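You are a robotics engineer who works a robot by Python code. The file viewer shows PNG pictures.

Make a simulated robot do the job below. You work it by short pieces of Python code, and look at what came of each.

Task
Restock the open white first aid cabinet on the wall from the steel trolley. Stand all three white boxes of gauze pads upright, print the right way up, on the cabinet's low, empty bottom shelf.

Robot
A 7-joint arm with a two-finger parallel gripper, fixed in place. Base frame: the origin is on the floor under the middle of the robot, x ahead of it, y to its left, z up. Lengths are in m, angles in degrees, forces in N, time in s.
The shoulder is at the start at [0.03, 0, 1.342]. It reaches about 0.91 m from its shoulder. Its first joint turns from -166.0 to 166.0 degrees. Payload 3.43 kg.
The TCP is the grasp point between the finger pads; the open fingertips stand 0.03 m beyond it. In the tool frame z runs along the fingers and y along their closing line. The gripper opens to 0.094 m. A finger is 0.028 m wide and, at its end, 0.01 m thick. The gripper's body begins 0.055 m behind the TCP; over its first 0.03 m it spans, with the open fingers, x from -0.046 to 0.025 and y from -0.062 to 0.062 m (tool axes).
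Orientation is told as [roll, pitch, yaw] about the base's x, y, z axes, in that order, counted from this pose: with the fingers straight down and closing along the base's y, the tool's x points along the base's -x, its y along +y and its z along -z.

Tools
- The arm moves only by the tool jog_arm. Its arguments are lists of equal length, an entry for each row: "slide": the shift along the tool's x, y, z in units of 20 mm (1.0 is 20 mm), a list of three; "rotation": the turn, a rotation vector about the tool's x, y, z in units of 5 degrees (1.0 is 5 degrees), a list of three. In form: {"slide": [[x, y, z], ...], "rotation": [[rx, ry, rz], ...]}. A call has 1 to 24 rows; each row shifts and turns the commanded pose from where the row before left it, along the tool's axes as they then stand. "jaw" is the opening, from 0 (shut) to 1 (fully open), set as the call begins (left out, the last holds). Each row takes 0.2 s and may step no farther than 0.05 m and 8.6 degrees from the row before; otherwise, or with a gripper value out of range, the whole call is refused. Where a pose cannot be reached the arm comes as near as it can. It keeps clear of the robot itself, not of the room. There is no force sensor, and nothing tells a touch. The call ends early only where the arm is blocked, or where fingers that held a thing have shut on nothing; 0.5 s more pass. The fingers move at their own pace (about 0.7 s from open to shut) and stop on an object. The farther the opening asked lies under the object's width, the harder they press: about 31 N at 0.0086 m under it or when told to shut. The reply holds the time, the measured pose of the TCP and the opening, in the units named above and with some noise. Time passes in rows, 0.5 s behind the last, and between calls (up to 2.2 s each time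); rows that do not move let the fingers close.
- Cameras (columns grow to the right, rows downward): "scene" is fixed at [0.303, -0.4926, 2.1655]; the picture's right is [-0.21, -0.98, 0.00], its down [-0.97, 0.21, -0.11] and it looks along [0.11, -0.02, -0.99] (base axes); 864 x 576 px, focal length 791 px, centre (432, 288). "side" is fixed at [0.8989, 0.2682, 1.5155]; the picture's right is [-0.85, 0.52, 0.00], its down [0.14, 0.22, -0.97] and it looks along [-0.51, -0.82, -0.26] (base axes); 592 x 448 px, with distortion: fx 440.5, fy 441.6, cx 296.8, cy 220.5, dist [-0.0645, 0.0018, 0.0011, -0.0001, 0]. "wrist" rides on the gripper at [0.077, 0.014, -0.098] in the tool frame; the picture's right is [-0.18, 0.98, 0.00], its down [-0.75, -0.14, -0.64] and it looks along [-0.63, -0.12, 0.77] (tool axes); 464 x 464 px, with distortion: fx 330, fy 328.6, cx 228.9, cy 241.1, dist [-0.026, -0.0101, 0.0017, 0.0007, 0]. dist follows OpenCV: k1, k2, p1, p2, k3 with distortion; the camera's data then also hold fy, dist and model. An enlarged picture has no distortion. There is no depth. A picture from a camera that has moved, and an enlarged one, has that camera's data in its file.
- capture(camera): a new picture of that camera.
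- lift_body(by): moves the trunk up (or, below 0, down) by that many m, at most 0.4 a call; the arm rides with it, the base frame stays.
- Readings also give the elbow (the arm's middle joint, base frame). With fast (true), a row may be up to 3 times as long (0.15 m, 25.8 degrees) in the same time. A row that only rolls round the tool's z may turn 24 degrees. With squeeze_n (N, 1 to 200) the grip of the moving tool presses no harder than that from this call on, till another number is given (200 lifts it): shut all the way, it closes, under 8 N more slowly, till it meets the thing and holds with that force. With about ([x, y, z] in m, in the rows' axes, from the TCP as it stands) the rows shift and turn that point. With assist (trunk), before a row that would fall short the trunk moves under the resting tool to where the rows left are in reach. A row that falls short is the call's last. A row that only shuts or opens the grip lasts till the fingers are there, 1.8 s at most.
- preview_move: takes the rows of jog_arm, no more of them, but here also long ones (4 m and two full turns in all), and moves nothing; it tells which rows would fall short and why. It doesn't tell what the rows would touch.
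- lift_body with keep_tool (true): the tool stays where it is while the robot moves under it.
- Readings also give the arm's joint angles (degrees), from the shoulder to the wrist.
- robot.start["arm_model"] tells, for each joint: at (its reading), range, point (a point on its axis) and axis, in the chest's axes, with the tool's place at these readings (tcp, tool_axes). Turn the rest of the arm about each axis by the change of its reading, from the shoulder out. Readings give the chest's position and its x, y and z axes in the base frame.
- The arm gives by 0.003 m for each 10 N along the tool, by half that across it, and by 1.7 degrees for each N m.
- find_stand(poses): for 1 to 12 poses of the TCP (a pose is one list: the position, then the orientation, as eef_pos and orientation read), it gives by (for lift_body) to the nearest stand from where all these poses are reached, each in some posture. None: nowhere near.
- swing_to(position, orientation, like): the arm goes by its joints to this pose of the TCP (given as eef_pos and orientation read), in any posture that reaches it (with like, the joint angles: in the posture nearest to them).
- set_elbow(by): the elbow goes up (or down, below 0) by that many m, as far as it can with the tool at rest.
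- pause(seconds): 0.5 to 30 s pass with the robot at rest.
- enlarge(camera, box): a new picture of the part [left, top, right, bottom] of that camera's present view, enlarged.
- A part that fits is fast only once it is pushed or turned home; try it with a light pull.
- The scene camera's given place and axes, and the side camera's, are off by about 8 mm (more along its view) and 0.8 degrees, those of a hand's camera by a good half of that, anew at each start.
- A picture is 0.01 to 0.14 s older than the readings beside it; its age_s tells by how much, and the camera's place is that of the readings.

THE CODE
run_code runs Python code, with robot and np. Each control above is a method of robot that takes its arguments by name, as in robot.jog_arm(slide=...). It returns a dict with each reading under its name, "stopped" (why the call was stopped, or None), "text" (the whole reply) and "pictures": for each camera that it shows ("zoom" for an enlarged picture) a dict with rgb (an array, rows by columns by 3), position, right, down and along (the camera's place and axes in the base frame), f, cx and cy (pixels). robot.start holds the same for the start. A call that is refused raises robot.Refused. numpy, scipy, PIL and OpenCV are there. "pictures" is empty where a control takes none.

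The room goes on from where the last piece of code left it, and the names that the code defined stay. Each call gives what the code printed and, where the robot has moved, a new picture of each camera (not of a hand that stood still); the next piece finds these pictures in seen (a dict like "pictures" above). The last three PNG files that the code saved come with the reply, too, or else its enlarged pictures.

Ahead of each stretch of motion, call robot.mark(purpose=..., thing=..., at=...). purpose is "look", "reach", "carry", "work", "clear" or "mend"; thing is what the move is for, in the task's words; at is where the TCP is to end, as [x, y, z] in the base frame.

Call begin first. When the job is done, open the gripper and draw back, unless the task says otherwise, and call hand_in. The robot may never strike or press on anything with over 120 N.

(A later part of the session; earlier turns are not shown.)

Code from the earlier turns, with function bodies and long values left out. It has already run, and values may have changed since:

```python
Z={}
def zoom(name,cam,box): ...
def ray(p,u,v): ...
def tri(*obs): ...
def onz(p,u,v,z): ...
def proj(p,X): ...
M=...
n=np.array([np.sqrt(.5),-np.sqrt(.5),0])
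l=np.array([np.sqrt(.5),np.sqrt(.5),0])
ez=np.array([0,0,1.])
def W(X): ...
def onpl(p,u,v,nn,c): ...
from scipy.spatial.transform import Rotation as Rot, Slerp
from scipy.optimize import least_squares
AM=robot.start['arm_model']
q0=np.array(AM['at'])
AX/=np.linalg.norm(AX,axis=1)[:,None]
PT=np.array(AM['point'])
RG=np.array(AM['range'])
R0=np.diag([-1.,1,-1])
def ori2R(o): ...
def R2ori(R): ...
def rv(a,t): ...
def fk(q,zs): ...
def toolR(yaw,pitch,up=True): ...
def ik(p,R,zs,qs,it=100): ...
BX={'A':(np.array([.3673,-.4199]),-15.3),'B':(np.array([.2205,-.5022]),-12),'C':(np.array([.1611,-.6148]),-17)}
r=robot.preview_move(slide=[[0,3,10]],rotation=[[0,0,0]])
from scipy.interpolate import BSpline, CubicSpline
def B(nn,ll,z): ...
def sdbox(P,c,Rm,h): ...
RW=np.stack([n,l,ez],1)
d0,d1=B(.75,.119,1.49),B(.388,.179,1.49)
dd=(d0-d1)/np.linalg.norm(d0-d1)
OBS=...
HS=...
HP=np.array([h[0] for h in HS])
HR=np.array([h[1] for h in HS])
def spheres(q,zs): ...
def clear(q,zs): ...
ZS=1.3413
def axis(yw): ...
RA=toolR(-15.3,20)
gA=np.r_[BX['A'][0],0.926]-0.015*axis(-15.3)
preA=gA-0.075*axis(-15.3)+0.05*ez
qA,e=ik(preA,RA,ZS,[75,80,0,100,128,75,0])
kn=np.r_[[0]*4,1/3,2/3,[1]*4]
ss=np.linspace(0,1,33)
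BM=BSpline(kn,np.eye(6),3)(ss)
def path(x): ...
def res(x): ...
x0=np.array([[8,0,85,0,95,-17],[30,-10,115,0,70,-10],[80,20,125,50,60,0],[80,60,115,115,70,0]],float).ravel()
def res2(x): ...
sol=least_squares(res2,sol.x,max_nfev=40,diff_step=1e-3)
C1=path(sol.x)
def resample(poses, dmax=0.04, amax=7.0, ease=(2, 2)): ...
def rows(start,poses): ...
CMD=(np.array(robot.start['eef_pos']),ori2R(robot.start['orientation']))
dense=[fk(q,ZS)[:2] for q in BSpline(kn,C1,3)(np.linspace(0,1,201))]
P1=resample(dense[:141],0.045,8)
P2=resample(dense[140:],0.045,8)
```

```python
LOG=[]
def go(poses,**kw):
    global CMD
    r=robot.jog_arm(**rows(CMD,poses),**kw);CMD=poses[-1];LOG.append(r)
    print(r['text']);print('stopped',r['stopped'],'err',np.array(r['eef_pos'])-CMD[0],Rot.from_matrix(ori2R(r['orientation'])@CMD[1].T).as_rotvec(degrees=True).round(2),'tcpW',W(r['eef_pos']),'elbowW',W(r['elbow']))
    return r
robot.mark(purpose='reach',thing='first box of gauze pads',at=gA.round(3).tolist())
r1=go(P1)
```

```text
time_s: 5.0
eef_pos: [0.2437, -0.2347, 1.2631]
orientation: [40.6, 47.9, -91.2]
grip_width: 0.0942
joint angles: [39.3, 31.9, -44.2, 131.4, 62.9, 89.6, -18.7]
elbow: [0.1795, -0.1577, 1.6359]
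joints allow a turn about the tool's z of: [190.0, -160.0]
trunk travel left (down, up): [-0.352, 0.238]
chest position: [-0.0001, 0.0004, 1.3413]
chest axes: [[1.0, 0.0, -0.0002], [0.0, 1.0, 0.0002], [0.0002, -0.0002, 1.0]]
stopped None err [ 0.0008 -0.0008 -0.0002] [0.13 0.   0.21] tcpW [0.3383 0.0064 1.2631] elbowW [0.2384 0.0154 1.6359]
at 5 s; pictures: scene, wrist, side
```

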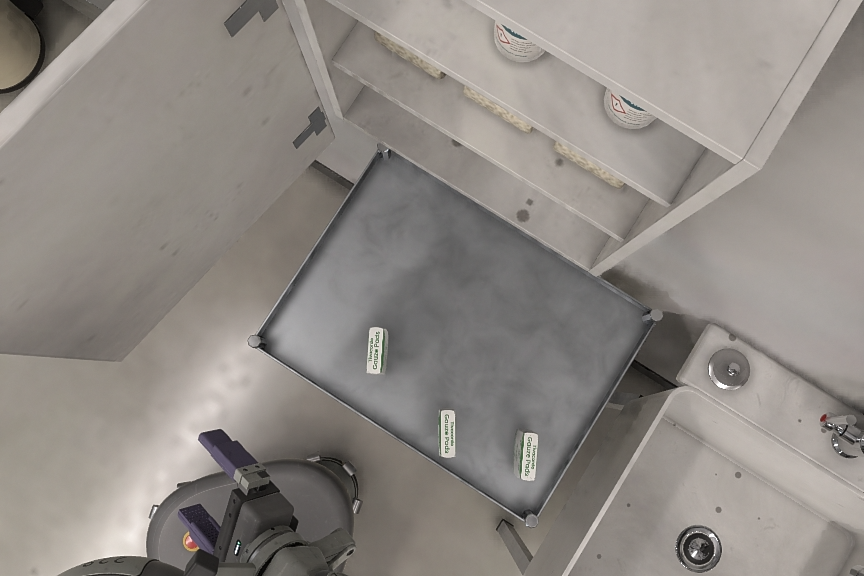

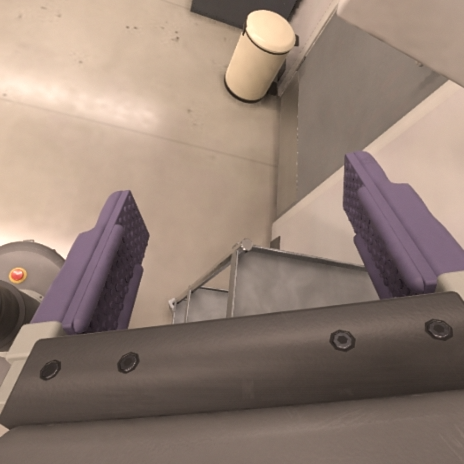

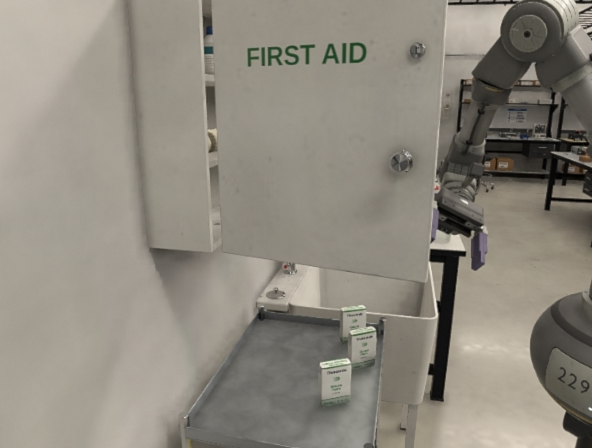

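```python
V1=dict(seen)
zoom('h1t','scene',[170,420,380,576]);zoom('h1s','side',[410,190,510,280])
def sim(q,poses,start,zs=ZS,pr=True,sub=4):
    p,R=start;out=[]
    for p2,R2 in poses:
        w=Rot.from_matrix(R.T@R2).as_rotvec()
        for s in np.arange(1,sub+1)/sub:
            q,e=ik(p+(p2-p)*s,R@Rot.from_rotvec(w*s).as_matrix(),zs,q)
        p,R=p2,R2;out.append(q)
        if pr: print(q.round(0),'tcp',W(p).round(3),'elb',W(fk(q,zs)[2][3]).round(3),{k:round(float(v),3) for k,v in clear(q,zs).items() if v<.1},'' if e<1e-3 else 'FAIL')
    return q
print(sim(q0,P1,dense[0],pr=False))
q1=np.array(r1['joint angles'])
sim(q1,P2,CMD)
print('swing')
for s in np.linspace(0,1,9):
    q=q1+(qA-q1)*s;print(q.round(0),fk(q,ZS)[0].round(3),{k:round(float(v),3) for k,v in clear(q,ZS).items() if v<.15})
```

```text
h1t (576, 864, 3) 2921.6 1011.7 -487.4
h1s (450, 592, 3) 2174.3 -519.9 153.1
[ 38.896   31.8022 -44.9096 131.6867  62.9704  89.7761 -18.797 ]
[ 41.  34. -44. 131.  65.  90. -19.] tcp [0.342 0.003 1.256] elb [0.246 0.012 1.63 ] {} 
[ 43.  38. -42. 131.  69.  92. -19.] tcp [ 0.353 -0.004  1.241] elb [0.265 0.004 1.614] {} 
[ 46.  43. -40. 129.  75.  93. -18.] tcp [ 0.37  -0.014  1.216] elb [ 0.289 -0.009  1.588] {} 
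[ 49.  48. -37. 128.  82.  94. -16.] tcp [ 0.386 -0.022  1.19 ] elb [ 0.309 -0.022  1.562] {} 
[ 51.  53. -35. 126.  88.  94. -13.] tcp [ 0.402 -0.031  1.162] elb [ 0.326 -0.034  1.536] {} 
[ 53.  58. -32. 124.  95.  94. -10.] tcp [ 0.417 -0.038  1.133] elb [ 0.339 -0.045  1.509] {} 
[ 55.  62. -29. 122. 101.  93.  -7.] tcp [ 0.431 -0.046  1.102] elb [ 0.349 -0.056  1.482] {} 
[ 57.  67. -26. 120. 108.  92.  -4.] tcp [ 0.445 -0.054  1.07 ] elb [ 0.357 -0.066  1.455] {} 
[ 59.  71. -22. 117. 115.  91.  -2.] tcp [ 0.457 -0.062  1.038] elb [ 0.362 -0.077  1.428] {} 
[ 61.  75. -19. 114. 121.  89.   0.] tcp [ 0.468 -0.071  1.006] elb [ 0.365 -0.088  1.4  ] {'trolley': 0.084} 
[ 62.  78. -17. 112. 126.  89.   1.] tcp [ 0.475 -0.078  0.986] elb [ 0.365 -0.096  1.381] {'trolley': 0.065} 
[ 63.  80. -16. 111. 128.  88.   2.] tcp [ 0.478 -0.082  0.976] elb [ 0.364 -0.101  1.371] {'trolley': 0.056} 
swing
[ 39.  32. -44. 131.  63.  90. -19.] [ 0.244 -0.234  1.262] {'door': 0.114}
[ 44.  38. -39. 129.  70.  88. -17.] [ 0.259 -0.261  1.231] {'door': 0.123}
[ 48.  43. -34. 126.  77.  87. -15.] [ 0.271 -0.286  1.198] {'door': 0.128}
[ 53.  49. -29. 124.  85.  85. -14.] [ 0.28  -0.31   1.162] {'door': 0.139}
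[ 57.  55. -24. 121.  92.  84. -12.] [ 0.286 -0.331  1.125] {}
[ 61.  60. -19. 119.  99.  82. -10.] [ 0.289 -0.351  1.088] {}
[ 66.  66. -15. 116. 106.  81.  -9.] [ 0.289 -0.368  1.05 ] {'trolley': 0.121}
[ 70.  72. -10. 113. 114.  80.  -7.] [ 0.286 -0.383  1.013] {'trolley': 0.088}
[ 75.  78.  -5. 111. 121.  78.  -5.] [ 0.28  -0.396  0.976] {'trolley': 0.056}
at 5 s; pictures: h1t.png, h1s.png
```

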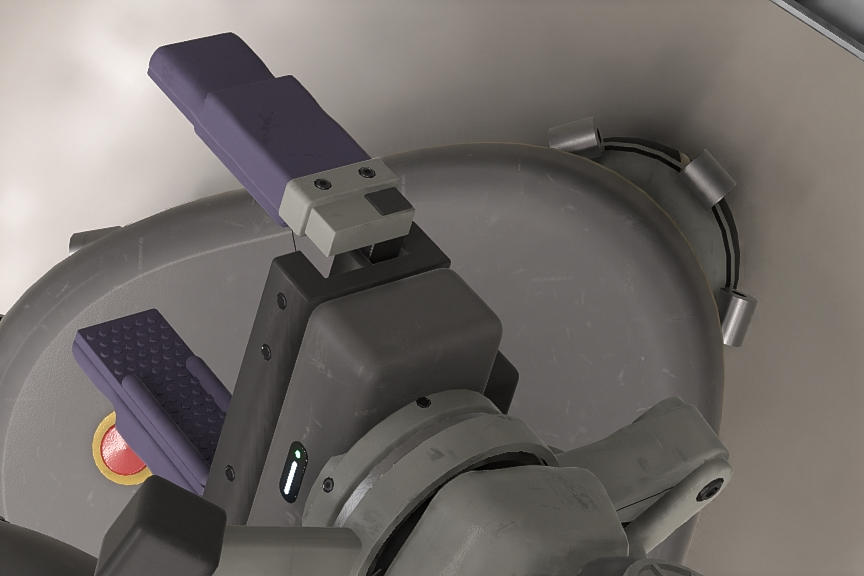

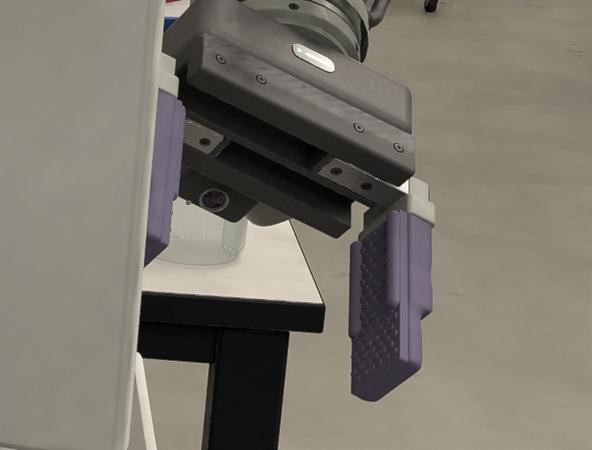

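```python
r2=go(P2,jaw=0.62)
zoom('h2t','scene',[290,310,470,490]);zoom('h2s','side',[310,280,460,410]);zoom('h2w','wrist',[60,20,400,340])
```

```text
time_s: 8.0
eef_pos: [0.2803, -0.3989, 0.978]
orientation: [-0.3, 70.0, 164.6]
grip_width: 0.0581
joint angles: [63.0, 79.5, -15.9, 110.8, 127.5, 88.5, 2.0]
elbow: [0.1861, -0.3291, 1.3689]
joints allow a turn about the tool's z of: [190.0, -190.0]
trunk travel left (down, up): [-0.352, 0.238]
chest position: [0.0003, -0.0, 1.3412]
chest axes: [[1.0, 0.0, -0.0001], [0.0, 1.0, 0.0003], [0.0001, -0.0003, 1.0]]
stopped None err [-0.0001 -0.0028  0.002 ] [ 0.1  -0.02  0.17] tcpW [ 0.4803 -0.0839  0.978 ] elbowW [ 0.3643 -0.1011  1.3689]
h2t (576, 864, 3) 2532.1 598.4 -70.4
h2s (450, 592, 3) 1487.2 -7.7 -200.8
h2w (464, 464, 3) 437.8 230.8 317.4
at 8 s; pictures: scene, wrist, side, h2t.png, h2s.png, h2w.png
```

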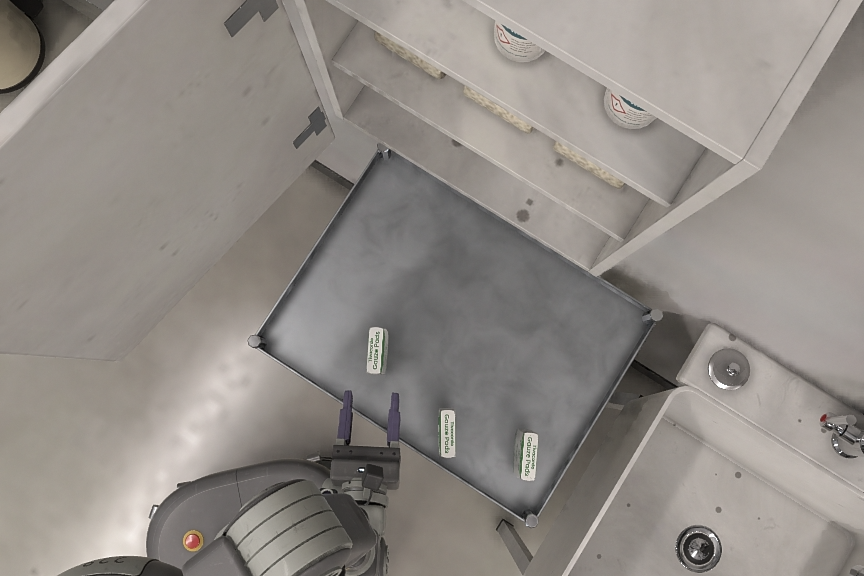

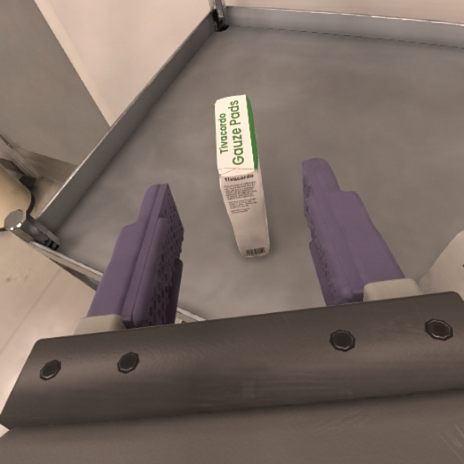

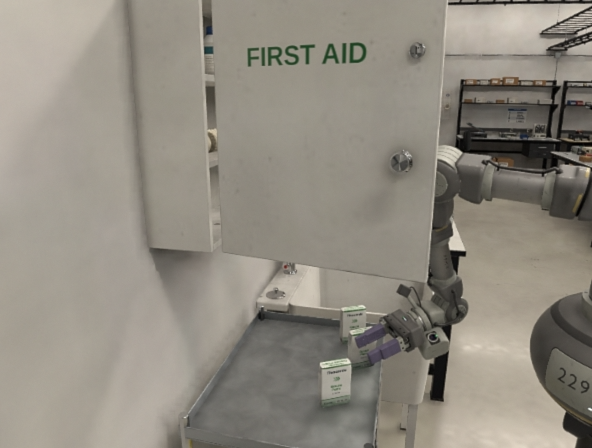

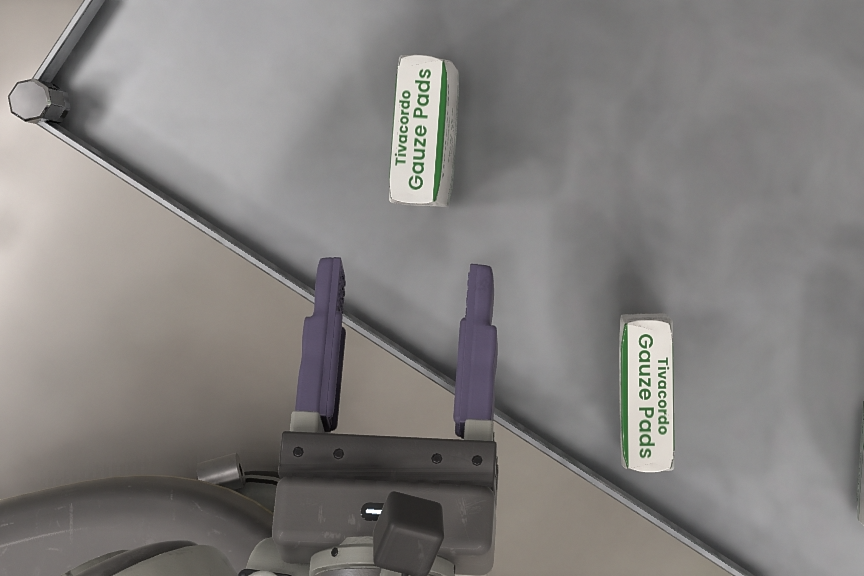

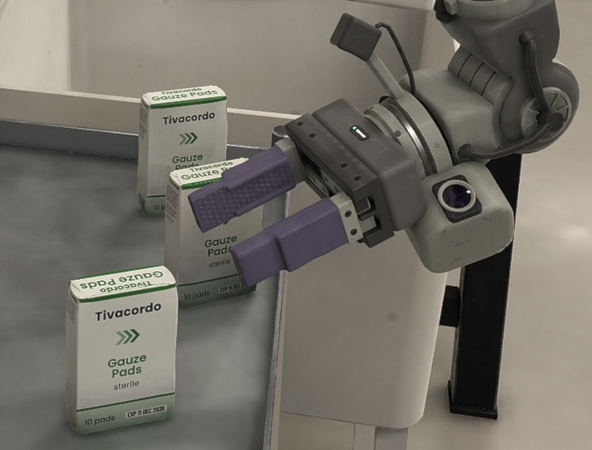

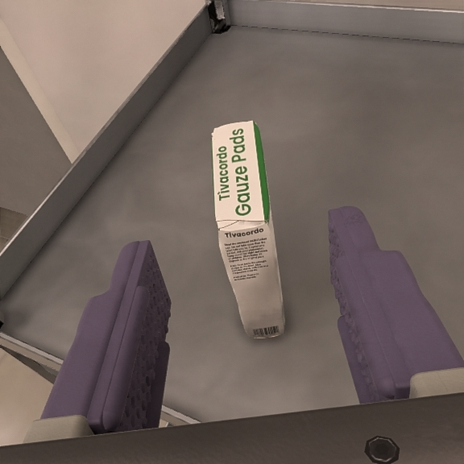

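```python
V2=dict(seen)
c=robot.capture(camera='wrist');print(c['text'])
for i in range(5): print(robot.capture(camera='wrist')['pictures']['wrist']['position'])
print(V2['wrist']['position'],Z['h2w']['position'],CMD[0]+CMD[1]@np.array([.077,.014,-.098]))
print(fk(np.array(r2['joint angles']),ZS)[0],CMD[0])
zoom('h2t2','scene',[285,380,465,510]);zoom('h2s2','side',[350,280,470,372]);zoom('h2w2','wrist',[160,85,340,265])
```

```text
taken
[ 0.2138 -0.3945  1.0836]
[ 0.2138 -0.3945  1.0836]
[ 0.2138 -0.3945  1.0836]
[ 0.2138 -0.3945  1.0836]
[ 0.2138 -0.3945  1.0836]
[ 0.2138 -0.3945  1.0836] [ 0.2138 -0.3945  1.0836] [ 0.2133 -0.3923  1.0819]
[ 0.2807 -0.3976  0.978 ] [ 0.2804 -0.3961  0.976 ]
h2t2 (576, 864, 3) 3506.0 684.6 -407.6
h2s2 (450, 592, 3) 2105.3 -252.7 -284.2
h2w2 (464, 464, 3) 837.8 177.9 403.1
at 8 s; pictures: h2t2.png, h2s2.png, h2w2.png
```

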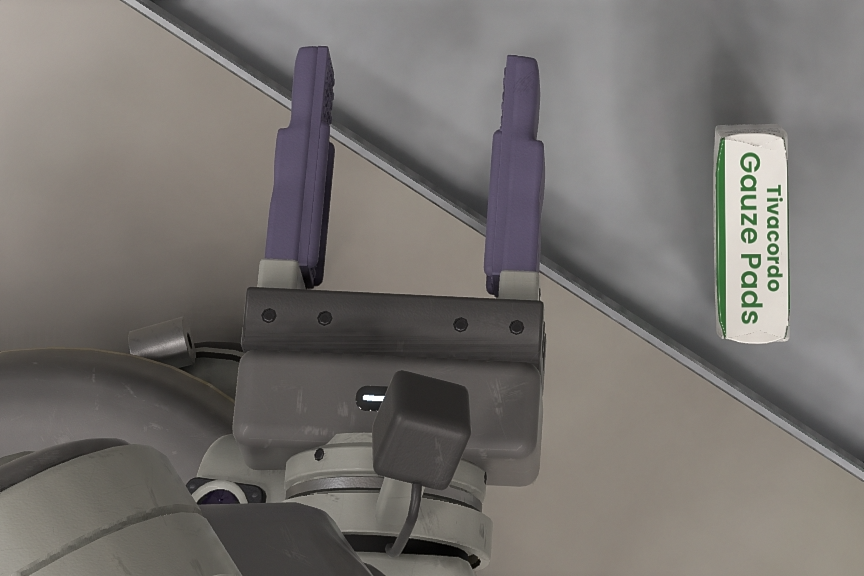

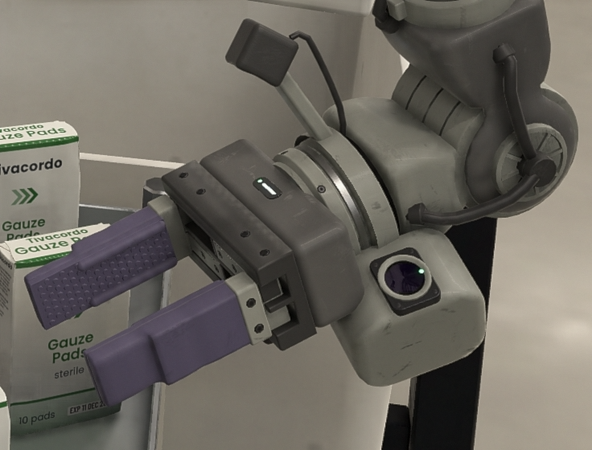

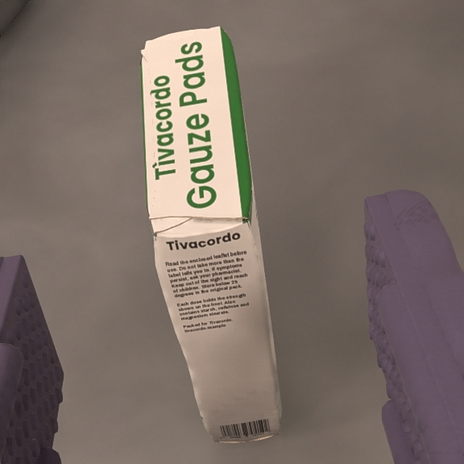

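```python
def pose_of(r):
    t,R,_,_=fk(np.array(r['joint angles']),r['chest position'][2])
    return np.array(r['eef_pos']),ori2R(r['orientation']),r['grip_width']
PO={0:pose_of(robot.start),1:pose_of(r1),2:pose_of(r2)}
OB=[]
def add(cam,pic,k,**pts):
    for nm,uv in pts.items(): OB.append((cam,pic,k,nm,np.array(uv,float)))
add('side',Z['g'],0,fLm=(83,352),fLp=(160,353),fRm=(323,333))
add('scene',Z['h1t'],1,fLp=(77,332),fLm=(157,309),fRp=(148,72),s4=(281,300),s3=(266,352),s2=(230,473))
add('side',Z['h1s'],1,s4=(221,59),s3=(262,79),s2=(359,127),s1=(398,147),fLm=(352,396),fLp=(400,361))
add('scene',Z['h2t2'],2,s1=(268.5,316),s2=(324.5,318.5),s3=(460.5,324.5),s4=(516.5,327),fLp=(327,47),fRp=(507,55))
add('side',Z['h2s2'],2,s4=(183.5,176),s3=(201,192),s2=(245,234.5),s1=(265,252.5),fRp=(25,276),fRm=(45,329),fLp=(82,345))
add('wrist',V1['wrist'],1,fLp=(130,190),fLm=(149,235),fRp=(345,153.5),fRm=(343,205),post_nl=(246,244),post_nr=(172,302))
add('wrist',V2['wrist'],2,s1=(50,369.5),s2=(128,362.5),s3=(342.5,340.5),s4=(439,329.5),fLp=(169,183),fLm=(183,228),fRp=(302,161),post_nl=(15,219))
add('wrist',Z['h2w2'],2,AG=(202,196),As=(193,49),A_br=(243,218),A_bl=(220,28))
add('scene',Z['tA'],0,AG=(420,385),As=(436,180));add('side',Z['sA'],0,AG=(334,112),As=(206,133))
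for k,v in M.items():
    if k in('door_bot','cab_floor_l','cab_bot_in','cab_bot_out','post_fr'):continue
    add('scene',v[0][0],0,**{k:v[0][1:]});add('side',v[1][0],0,**{k:v[1][1:]})
add('scene',Z['tr'],0,post_fr=(395,507),cFR=(211,382),cBRo=(231,402),cSRt=(304,298),cSRb=(298,307))
add('scene',Z['tc'],0,cFL=(428,375),cBL=(427,383),cSLt=(390,190),cSLb=(394,205))
add('side',Z['sc'],0,cFL=(275,362),cBL=(275,381),cBLo=(266,388))
G0=dict(a=.013,sx=.022,sz=-.062,sy1=.042,sy2=.023,sy0=0,zp=.896,cn=.766,cl=.118,cz=1.265,cw=.337,ct=.012,cyaw=0,sn=.008,sh=.138,st=.011,gap=.001)
def tool_pt(nm,g,w):
    if nm[0]=='f' and len(nm)==3: return np.array([g['a']*(1 if nm[2]=='p' else -1),w/2*(-1 if nm[1]=='L' else 1),.03])
    if nm in('s1','s2','s3','s4'): return np.array([g['sx'],g['sy0']+{'1':-g['sy1'],'2':-g['sy2'],'3':g['sy2'],'4':g['sy1']}[nm[1]],g['sz']])
def cabp(g,a,b,c): return B(g['cn'],g['cl'],g['cz'])+rv(ez,g['cyaw'])@B(a,b,c)
def cab_pt(nm,g):
    T={'cFL':(0,0,0),'cBL':(0,0,-g['ct']),'cBLo':(0,g['ct'],-g['ct']),'cFR':(0,-g['cw'],0),'cBRo':(0,-g['cw']-g['ct'],-g['ct']),
    'cSLt':(g['sn'],-g['gap'],g['sh']+g['st']),'cSLb':(g['sn'],-g['gap'],g['sh']),'cSRt':(g['sn'],g['gap']-g['cw'],g['sh']+g['st']),'cSRb':(g['sn'],g['gap']-g['cw'],g['sh'])}
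    if nm in T: return cabp(g,*T[nm])
def fixcam(cam,pic,D,R=None):
    d=D[cam];w,t=d[:3],d[3:]
    if cam=='wrist': w,t=R@w,R@t
    Q=Rot.from_rotvec(w).as_matrix();p=dict(pic);p['position']=pic['position']+t
    for a in('right','down','along'):p[a]=Q@pic[a]
    return p
def bundle():
    global D,G,WP
    names=sorted({o[3] for o in OB if tool_pt(o[3],G0,0) is None and cab_pt(o[3],G0) is None})
    X0=[]
    for nm in names:
        ob=[(o[1],*o[4]) for o in OB if o[3]==nm];X0.append(tri(*ob)[0] if len(ob)>1 else onz(*ob[0],.896))
    def un(x):
        D=dict(zip(('scene','side','wrist'),x[:18].reshape(3,6)));g=dict(zip(G0,x[18:18+len(G0)]));return D,g,dict(zip(names,x[18+len(G0):].reshape(-1,3)))
    def f(x,pr=False):
        D,g,wp=un(x);out=[]
        for cam,pic,k,nm,uv in OB:
            p,R,w=PO[k];X=tool_pt(nm,g,w)
            X=p+R@X if X is not None else (wp[nm] if nm in wp else cab_pt(nm,g))
            pc=fixcam(cam,pic,D,R);dist=np.linalg.norm(X-pc['position'])
            sig=np.hypot(1.2,0.0008*pic['f']/dist);e=(proj(pc,X)[0]-uv)/sig;out.append(e)
            if pr and np.abs(e).max()>1.8:print('  big',cam,k,nm,e.round(1))
        for c_,s in(('scene',1),('side',1),('wrist',.55)): out+=[D[c_][:3]/(.01*s),D[c_][3:]/(.007*s)]
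        out.append([(wp[k][2]-g['zp'])/.001 for k in wp if k.startswith('post')]+[(wp[k][2]-g['cz'])/.0003 for k in wp if k.startswith('spot')]+[(g['gap']-.001)/.001,g['sy0']/.001,(wp['A_top'][2]-wp['C_top'][2])/.001])
        return np.concatenate(out)
    s=least_squares(f,np.r_[np.zeros(18),list(G0.values()),np.ravel(X0)],loss='soft_l1',x_scale=.01)
    f(s.x,True);D,G,WP=un(s.x);sd_=np.sqrt(np.diag(np.linalg.inv(s.jac.T@s.jac)))
    print(D);print({k:(round(float(v),4),round(float(e),4)) for (k,v),e in zip(G.items(),sd_[18:])})
    for k,v in WP.items():print(k,v,W(v))
bundle()
sdc=fixcam('side',Z['h2s2'],D);scc=fixcam('scene',Z['h2t2'],D);p,R,_=PO[2]
X,e=tri((sdc,405,277),(scc,220,497));print('pod lens',R.T@(X-p),e)
for uv in[(378,386),(400,381),(470,352),(486,320),(360,378),(333,325)]:
    print(uv,[(R.T@(onpl(sdc,*uv,R[:,1],p@R[:,1]+y)-p)).round(3) for y in(-.06,-.04,-.02,0)])
```

```text
big side 1 fLp [-0.4 -2. ]
  big scene 2 fLp [ 2. -0.]
  big side 2 fRp [2.2 4.4]
  big wrist 1 fRp [-3.  0.]
  big wrist 1 fRm [-3.1  0.5]
  big wrist 1 post_nr [ 33.4 265.3]
  big wrist 2 fLm [1.9 0.3]
{'scene': array([-0.004 , -0.0098, -0.0042, -0.0025, -0.0002, -0.0113]), 'side': array([ 0.003 , -0.0063, -0.0013, -0.0026, -0.0008,  0.003 ]), 'wrist': array([ 0.0002, -0.0048, -0.0085,  0.0054, -0.0036, -0.0024])}
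{'a': (0.0136, 0.0004), 'sx': (0.0235, 0.0005), 'sz': (-0.064, 0.0005), 'sy1': (0.0395, 0.0004), 'sy2': (0.0216, 0.0003), 'sy0': (-0.0007, 0.0005), 'zp': (0.8925, 0.0013), 'cn': (0.7694, 0.001), 'cl': (0.1174, 0.0015), 'cz': (1.2637, 0.0012), 'cw': (0.3353, 0.0014), 'ct': (0.0114, 0.0009), 'cyaw': (0.0001, 0.0039), 'sn': (0.0077, 0.0016), 'sh': (0.1377, 0.0049), 'st': (0.0114, 0.0025), 'gap': (0.0012, 0.0009)}
AG [ 0.347  -0.4166  0.9491] [ 0.5399 -0.0492  0.9491]
A_bl [ 0.4012 -0.4411  0.9483] [ 0.5956 -0.0283  0.9483]
A_br [ 0.3372 -0.4232  0.9482] [ 0.5376 -0.0608  0.9482]
A_fl [ 0.4074 -0.4213  0.9486] [ 0.586  -0.0099  0.9486]
A_fr [ 0.3425 -0.403   0.948 ] [ 0.5272 -0.0427  0.948 ]
A_top [ 0.3717 -0.4223  0.9482] [ 0.5615 -0.0358  0.9482]
As [ 0.3962 -0.4314  0.9487] [ 0.5853 -0.0249  0.9487]
B_bl [ 0.2561 -0.5201  0.9472] [ 0.5488 -0.1867  0.9472]
B_br [ 0.1911 -0.506   0.9471] [ 0.4929 -0.2226  0.9471]
B_fl [ 0.2614 -0.4999  0.9478] [ 0.5384 -0.1686  0.9478]
B_fr [ 0.1958 -0.4857  0.948 ] [ 0.4819 -0.205   0.948 ]
B_top [ 0.2259 -0.5031  0.9473] [ 0.5154 -0.196   0.9473]
C_bl [ 0.1953 -0.6343  0.947 ] [ 0.5866 -0.3105  0.947 ]
C_br [ 0.1319 -0.6142  0.9471] [ 0.5276 -0.341   0.9471]
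C_fl [ 0.2021 -0.6149  0.9474] [ 0.5777 -0.2919  0.9474]
C_fr [ 0.1378 -0.5947  0.947 ] [ 0.518  -0.3231  0.947 ]
C_top [ 0.1667 -0.6147  0.9478] [ 0.5525 -0.3168  0.9478]
plug [ 0.2224 -0.9678  0.8837] [ 0.8416 -0.5271  0.8837]
post_fl [ 0.7011 -0.5027  0.8926] [0.8512 0.1403 0.8926]
post_fr [ 0.333  -0.8706  0.8925] [ 0.8511 -0.3802  0.8925]
post_nl [ 0.4302 -0.2339  0.8924] [0.4696 0.1388 0.8924]
post_nr [ 0.066  -0.5973  0.8926] [ 0.4691 -0.3757  0.8926]
red [ 0.1194 -1.0794  0.9086] [ 0.8477 -0.6788  0.9086]
pod lens [-0.0116 -0.0558 -0.1166] [0.0031, 0.0031]
(378, 386) [array([-0.058, -0.06 , -0.09 ]), array([-0.077, -0.04 , -0.098]), array([-0.096, -0.02 , -0.107]), array([-0.115,  0.   , -0.115])]
(400, 381) [array([-0.062, -0.06 , -0.102]), array([-0.081, -0.04 , -0.11 ]), array([-0.1  , -0.02 , -0.118]), array([-0.119,  0.   , -0.127])]
(470, 352) [array([-0.067, -0.06 , -0.139]), array([-0.086, -0.04 , -0.149]), array([-0.105, -0.02 , -0.158]), array([-0.124,  0.   , -0.167])]
(486, 320) [array([-0.054, -0.06 , -0.151]), array([-0.073, -0.04 , -0.161]), array([-0.092, -0.02 , -0.171]), array([-0.111,  0.   , -0.18 ])]
(360, 378) [array([-0.049, -0.06 , -0.083]), array([-0.068, -0.04 , -0.091]), array([-0.087, -0.02 , -0.099]), array([-0.105,  0.   , -0.107])]
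(333, 325) [array([-0.015, -0.06 , -0.078]), array([-0.032, -0.04 , -0.086]), array([-0.05 , -0.02 , -0.093]), array([-0.068,  0.   , -0.101])]
at 8 s; pictures: none, as the robot has not moved
```

```python
OB[:]=[o for o in OB if not (o[0]=='wrist' and o[3]=='post_nr') and not (o[0]=='side' and o[2]==2 and o[3]=='fRp')]
import io,contextlib
with contextlib.redirect_stdout(io.StringIO()): bundle()
for k in 'ABC':
    c=np.mean([WP[k+s] for s in('_fl','_fr','_bl','_br','_top')],0);d=WP[k+'_fl']+WP[k+'_bl']-WP[k+'_fr']-WP[k+'_br']
    BX[k]=(c[:2],np.degrees(np.arctan2(d[1],d[0])));print(k,c,BX[k][1])
print({k:round(float(v),4) for k,v in G.items()})
def rebase(r):
    global CMD
    t,R,_,_=fk(np.array(r['joint angles']),r['chest position'][2])
    CMD=((np.array(r['eef_pos'])*2+t)/3,ori2R(r['orientation']))
def line(a,b,N=20):
    w=Rot.from_matrix(a[1].T@b[1]).as_rotvec()
    return [(a[0]+(b[0]-a[0])*s,a[1]@Rot.from_rotvec(w*s).as_matrix()) for s in np.linspace(0,1,N)]
assert np.linalg.norm(BX['A'][0]-[.372,-.422])<.003
rebase(r2)
RA=toolR(BX['A'][1],20);gA=np.r_[BX['A'][0],0.924]-0.015*axis(BX['A'][1])
robot.mark(purpose='reach',thing='first box of gauze pads',at=gA.round(3).tolist())
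r3=go(resample(line(CMD,(gA,RA)),0.025,7,(1,2)))
zoom('a','scene',[310,310,454,406]);zoom('b','side',[300,310,440,416])
```

```text
A [ 0.3721 -0.4225  0.9488] -15.720114414526133
B [ 0.2261 -0.5034  0.9484] -12.20701360813139
C [ 0.1669 -0.6151  0.9484] -17.471746085073885
{'a': 0.0134, 'sx': 0.0238, 'sz': -0.0642, 'sy1': 0.0393, 'sy2': 0.0215, 'sy0': -0.0005, 'zp': 0.8933, 'cn': 0.7697, 'cl': 0.1178, 'cz': 1.2639, 'cw': 0.3356, 'ct': 0.0114, 'cyaw': 0.0011, 'sn': 0.0077, 'sh': 0.1382, 'st': 0.0114, 'gap': 0.0013}
time_s: 9.6
eef_pos: [0.3579, -0.4147, 0.9237]
orientation: [-0.4, 69.9, 164.1]
grip_width: 0.0581
joint angles: [58.7, 87.7, -10.3, 95.3, 134.6, 79.2, 5.6]
elbow: [0.2122, -0.3166, 1.3244]
joints allow a turn about the tool's z of: [220.0, -200.0]
trunk travel left (down, up): [-0.352, 0.238]
chest position: [0.0007, 0.0004, 1.3473]
chest axes: [[1.0, 0.0, -0.0001], [0.0, 1.0, 0.0003], [0.0001, -0.0003, 1.0]]
stopped None err [ 0.0003  0.0037 -0.0003] [0.16 0.06 0.2 ] tcpW [ 0.5463 -0.0402  0.9237] elbowW [ 0.3739 -0.0738  1.3244]
a (576, 864, 3) 4747.6 732.0 -132.0
b (450, 592, 3) 1816.8 -11.8 -369.1
at 10 s; pictures: scene, wrist, side, a.png, b.png
```

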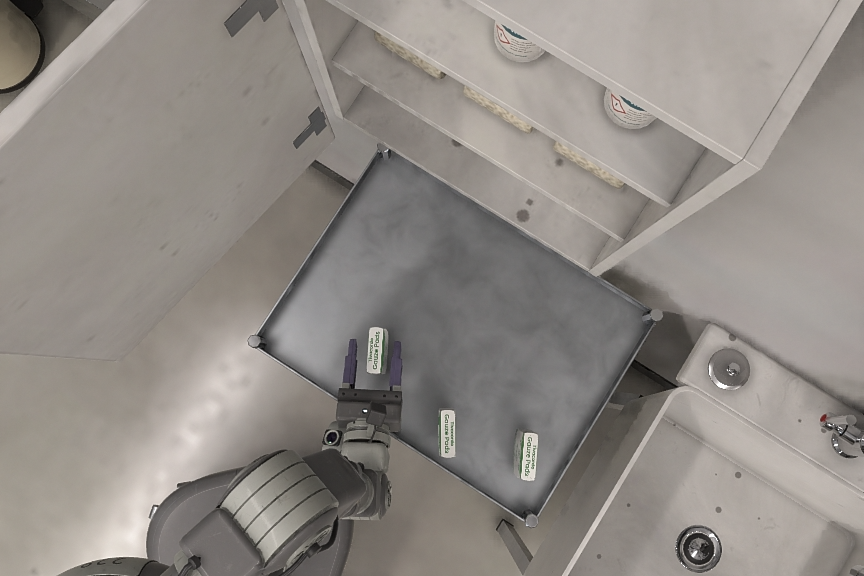

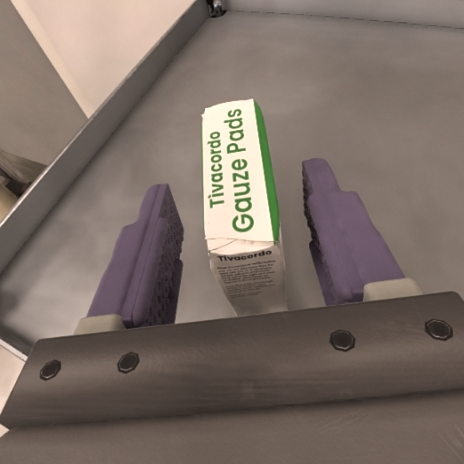

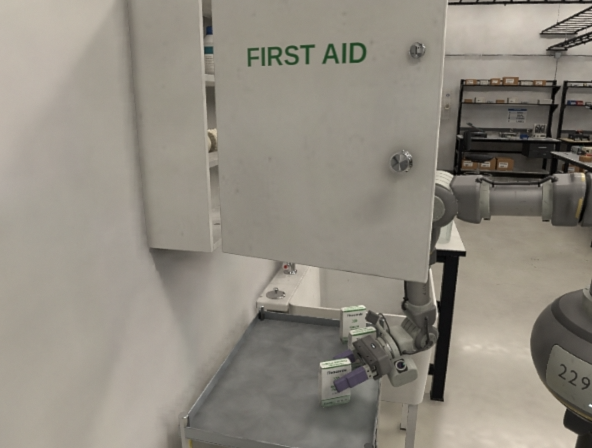

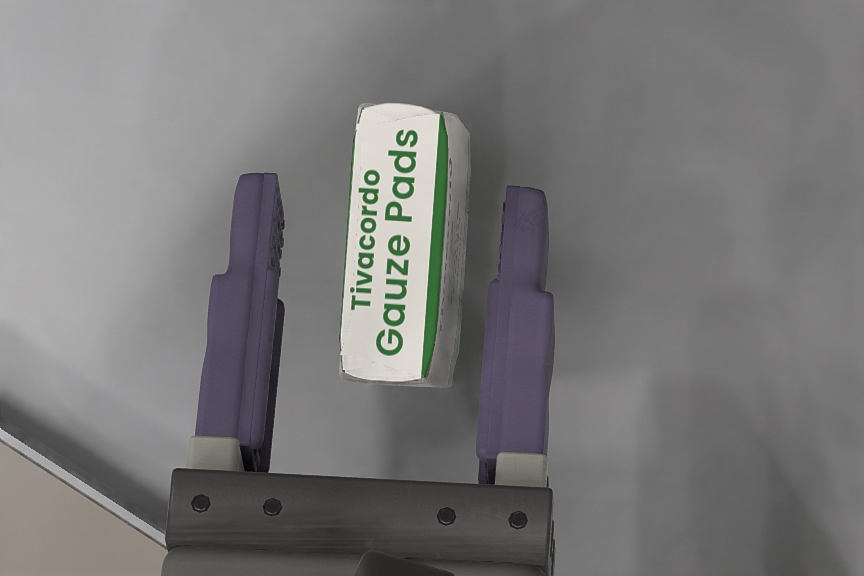

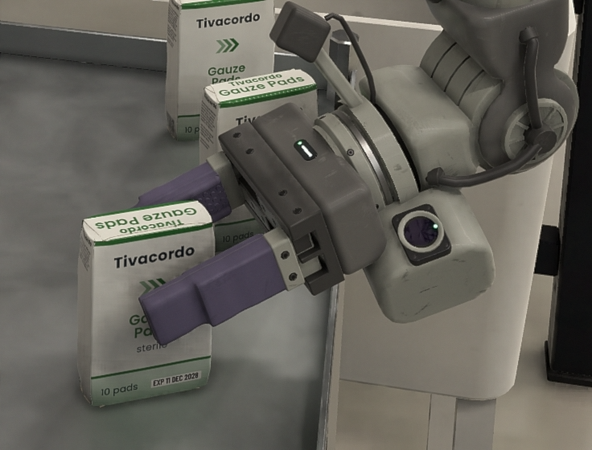

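```python
V3=dict(seen);Z['a3']=Z['a'];Z['b3']=Z['b'];PO[3]=pose_of(r3)
zoom('w3','wrist',[160,90,330,260])
rebase(r3)
t=(CMD[0]+0.0032*CMD[1][:,1],CMD[1])
r4=go([t]*4,jaw=0,squeeze_n=10)
zoom('a','scene',[310,310,454,406]);zoom('b','side',[300,340,400,416])
```

```text
w3 (464, 464, 3) 888.0 188.2 412.8
time_s: 11.2
eef_pos: [0.3564, -0.419, 0.9244]
orientation: [0.2, 69.8, 164.6]
grip_width: 0.0399
joint angles: [58.9, 87.7, -10.5, 94.9, 134.4, 79.0, 5.8]
elbow: [0.2135, -0.315, 1.3267]
joints allow a turn about the tool's z of: [210.0, -200.0]
trunk travel left (down, up): [-0.358, 0.232]
chest position: [0.0008, 0.0005, 1.3473]
chest axes: [[1.0, 0.0, -0.0002], [0.0, 1.0, 0.0002], [0.0002, -0.0002, 1.0]]
stopped None err [-0.0006 -0.0013  0.001 ] [-0.17  0.15 -0.06] tcpW [ 0.5483 -0.0443  0.9244] elbowW [ 0.3737 -0.0718  1.3267]
a (576, 864, 3) 4747.6 732.0 -132.0
b (450, 592, 3) 2532.8 -14.9 -688.1
at 12 s; pictures: scene, wrist, side, w3.png, a.png, b.png
```

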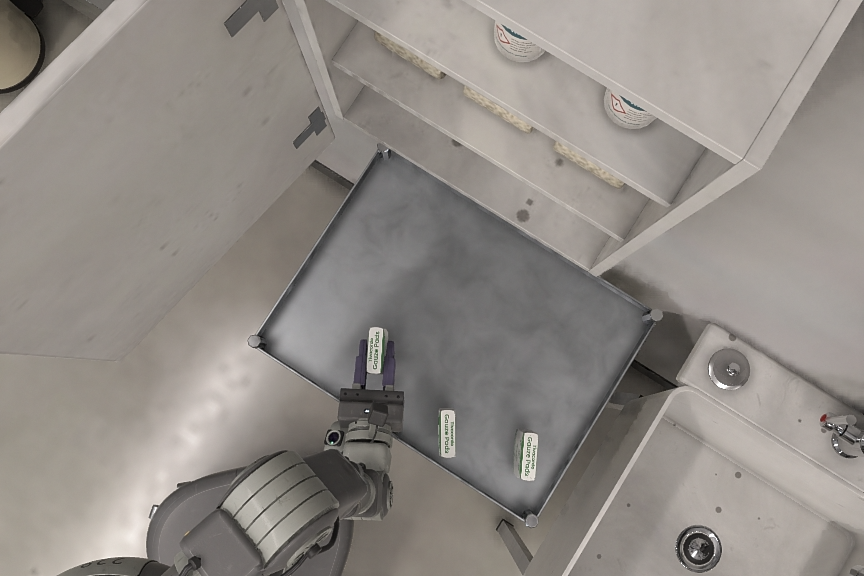

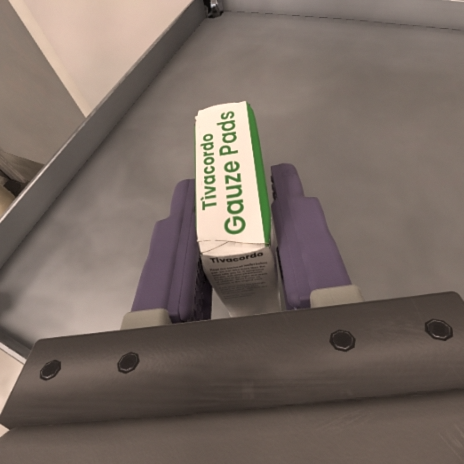

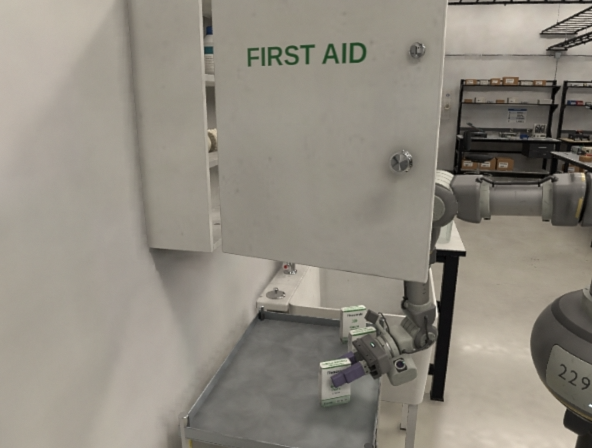

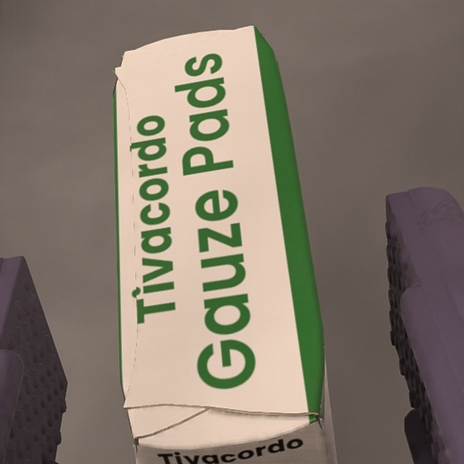

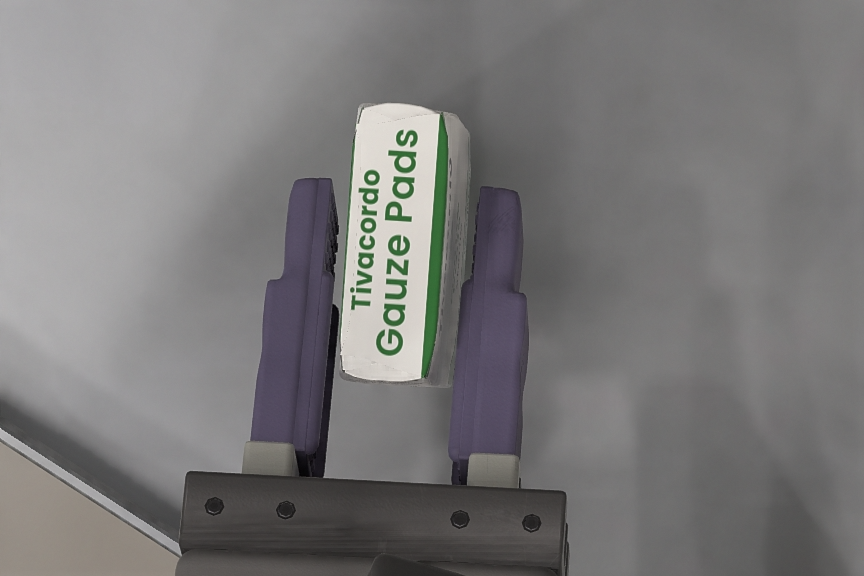

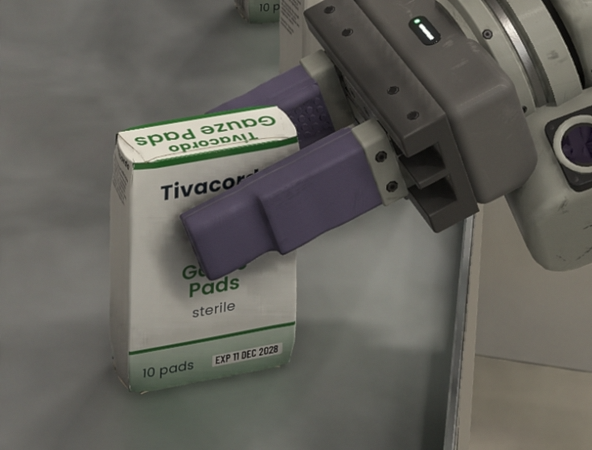

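```python
r5=go([CMD],jaw=0)
zoom('a','scene',[310,310,454,406]);zoom('w5','wrist',[120,85,360,325])
add('wrist',Z['w3'],3,AG=(227,364),As=(199,67),A_br=(308,412),A_bl=(253,26))
add('scene',Z['a3'],3,s1=(200.5,503),s2=(272.5,507),s3=(446.5,516),s4=(518,520),fLp=(275,173),fRp=(507,185))
add('side',Z['b3'],3,s4=(236,135),s3=(250,150.5),s2=(283,193),s1=(298,210.5))
bundle()
sa=fixcam('side',Z['sA'],D);lat=np.cross(ez,axis(BX['A'][1]));cA=np.r_[BX['A'][0],0]
for uv in[(205,392),(280,378),(350,364)]:print([onpl(sa,*uv,lat,cA@lat+h) for h in(.011,.013)])
wa=fixcam('wrist',Z['h2w2'],D,PO[2][1]);ax=axis(BX['A'][1]);print([onpl(wa,248,441,ax,cA@ax-h) for h in(.034,.036)])
```

```text
time_s: 12.2
eef_pos: [0.3568, -0.4186, 0.9244]
orientation: [0.2, 69.9, 164.4]
grip_width: 0.0295
joint angles: [59.0, 87.7, -10.4, 94.9, 134.4, 79.0, 5.8]
elbow: [0.2128, -0.3147, 1.3242]
joints allow a turn about the tool's z of: [210.0, -200.0]
trunk travel left (down, up): [-0.358, 0.232]
chest position: [0.0008, 0.0006, 1.3473]
chest axes: [[1.0, 0.0, -0.0002], [0.0, 1.0, 0.0001], [0.0002, -0.0001, 1.0]]
stopped None err [-0.0002 -0.0009  0.001 ] [-0.2   0.06 -0.26] tcpW [ 0.5483 -0.0437  0.9244] elbowW [ 0.373  -0.0721  1.3242]
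a (576, 864, 3) 4747.6 732.0 -132.0
w5 (464, 464, 3) 628.5 210.6 302.9
  big side 0 fLm [ 2.2 -0.4]
  big scene 2 fLp [2.3 0.1]
  big side 2 fLp [-0.3  2.3]
  big wrist 1 fRp [-2.8 -0.1]
  big wrist 1 fRm [-2.6  0.2]
  big wrist 2 fLm [2.  0.5]
  big scene 3 fRp [-2.   0.1]
{'scene': array([-0.0031, -0.0084, -0.0019, -0.0005, -0.0012, -0.0099]), 'side': array([ 0.0016, -0.004 ,  0.0005, -0.0021,  0.0012,  0.0015]), 'wrist': array([ 0.0004,  0.0022, -0.0019,  0.0042, -0.0032, -0.0024])}
{'a': (0.0134, 0.0003), 'sx': (0.024, 0.0005), 'sz': (-0.0642, 0.0004), 'sy1': (0.0392, 0.0004), 'sy2': (0.0215, 0.0003), 'sy0': (-0.0001, 0.0004), 'zp': (0.8933, 0.0012), 'cn': (0.7696, 0.001), 'cl': (0.1185, 0.0014), 'cz': (1.2636, 0.0012), 'cw': (0.3356, 0.0014), 'ct': (0.0114, 0.0009), 'cyaw': (0.0026, 0.0036), 'sn': (0.008, 0.0016), 'sh': (0.1381, 0.0049), 'st': (0.0114, 0.0025), 'gap': (0.0013, 0.0009)}
AG [ 0.3472 -0.4168  0.9496] [ 0.5402 -0.0492  0.9496]
A_bl [ 0.4014 -0.4413  0.9489] [ 0.5958 -0.0282  0.9489]
A_br [ 0.3374 -0.4233  0.9487] [ 0.5379 -0.0607  0.9487]
A_fl [ 0.4076 -0.421   0.9491] [ 0.5859 -0.0094  0.9491]
A_fr [ 0.3427 -0.4028  0.9486] [ 0.5272 -0.0425  0.9486]
A_top [ 0.372 -0.422  0.949] [ 0.5614 -0.0354  0.949 ]
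As [ 0.3966 -0.4314  0.9493] [ 0.5855 -0.0247  0.9493]
B_bl [ 0.2565 -0.5202  0.9482] [ 0.5492 -0.1865  0.9482]
B_br [ 0.1914 -0.5062  0.9481] [ 0.4933 -0.2226  0.9481]
B_fl [ 0.2618 -0.5     0.9487] [ 0.5386 -0.1684  0.9487]
B_fr [ 0.1961 -0.4859  0.949 ] [ 0.4822 -0.2049  0.949 ]
B_top [ 0.2262 -0.5032  0.9482] [ 0.5158 -0.1959  0.9482]
C_bl [ 0.1959 -0.6345  0.9483] [ 0.5872 -0.3101  0.9483]
C_br [ 0.1325 -0.6146  0.9484] [ 0.5283 -0.3409  0.9484]
C_fl [ 0.2027 -0.6151  0.9486] [ 0.5782 -0.2916  0.9486]
C_fr [ 0.1383 -0.595   0.9483] [ 0.5186 -0.3229  0.9483]
C_top [ 0.1672 -0.615   0.9488] [ 0.5531 -0.3167  0.9488]
plug [ 0.2238 -0.9675  0.8856] [ 0.8424 -0.5259  0.8856]
post_fl [ 0.7015 -0.5015  0.8932] [0.8506 0.1415 0.8932]
post_fr [ 0.3341 -0.8705  0.8933] [ 0.8517 -0.3793  0.8933]
post_nl [ 0.4309 -0.2331  0.8933] [0.4695 0.1398 0.8933]
post_nr [ 0.0649 -0.6002  0.8934] [ 0.4703 -0.3785  0.8934]
red [ 0.1212 -1.0791  0.9109] [ 0.8487 -0.6773  0.9109]
[array([ 0.4025, -0.4196,  0.8454]), array([ 0.4037, -0.4179,  0.8471])]
[array([ 0.3732, -0.4113,  0.845 ]), array([ 0.3745, -0.4096,  0.8467])]
[array([ 0.3453, -0.4035,  0.8451]), array([ 0.3467, -0.4018,  0.8468])]
[array([ 0.3394, -0.4131,  0.8449]), array([ 0.3374, -0.4127,  0.8487])]
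at 12 s; pictures: scene, wrist, side, a.png, w5.png
```

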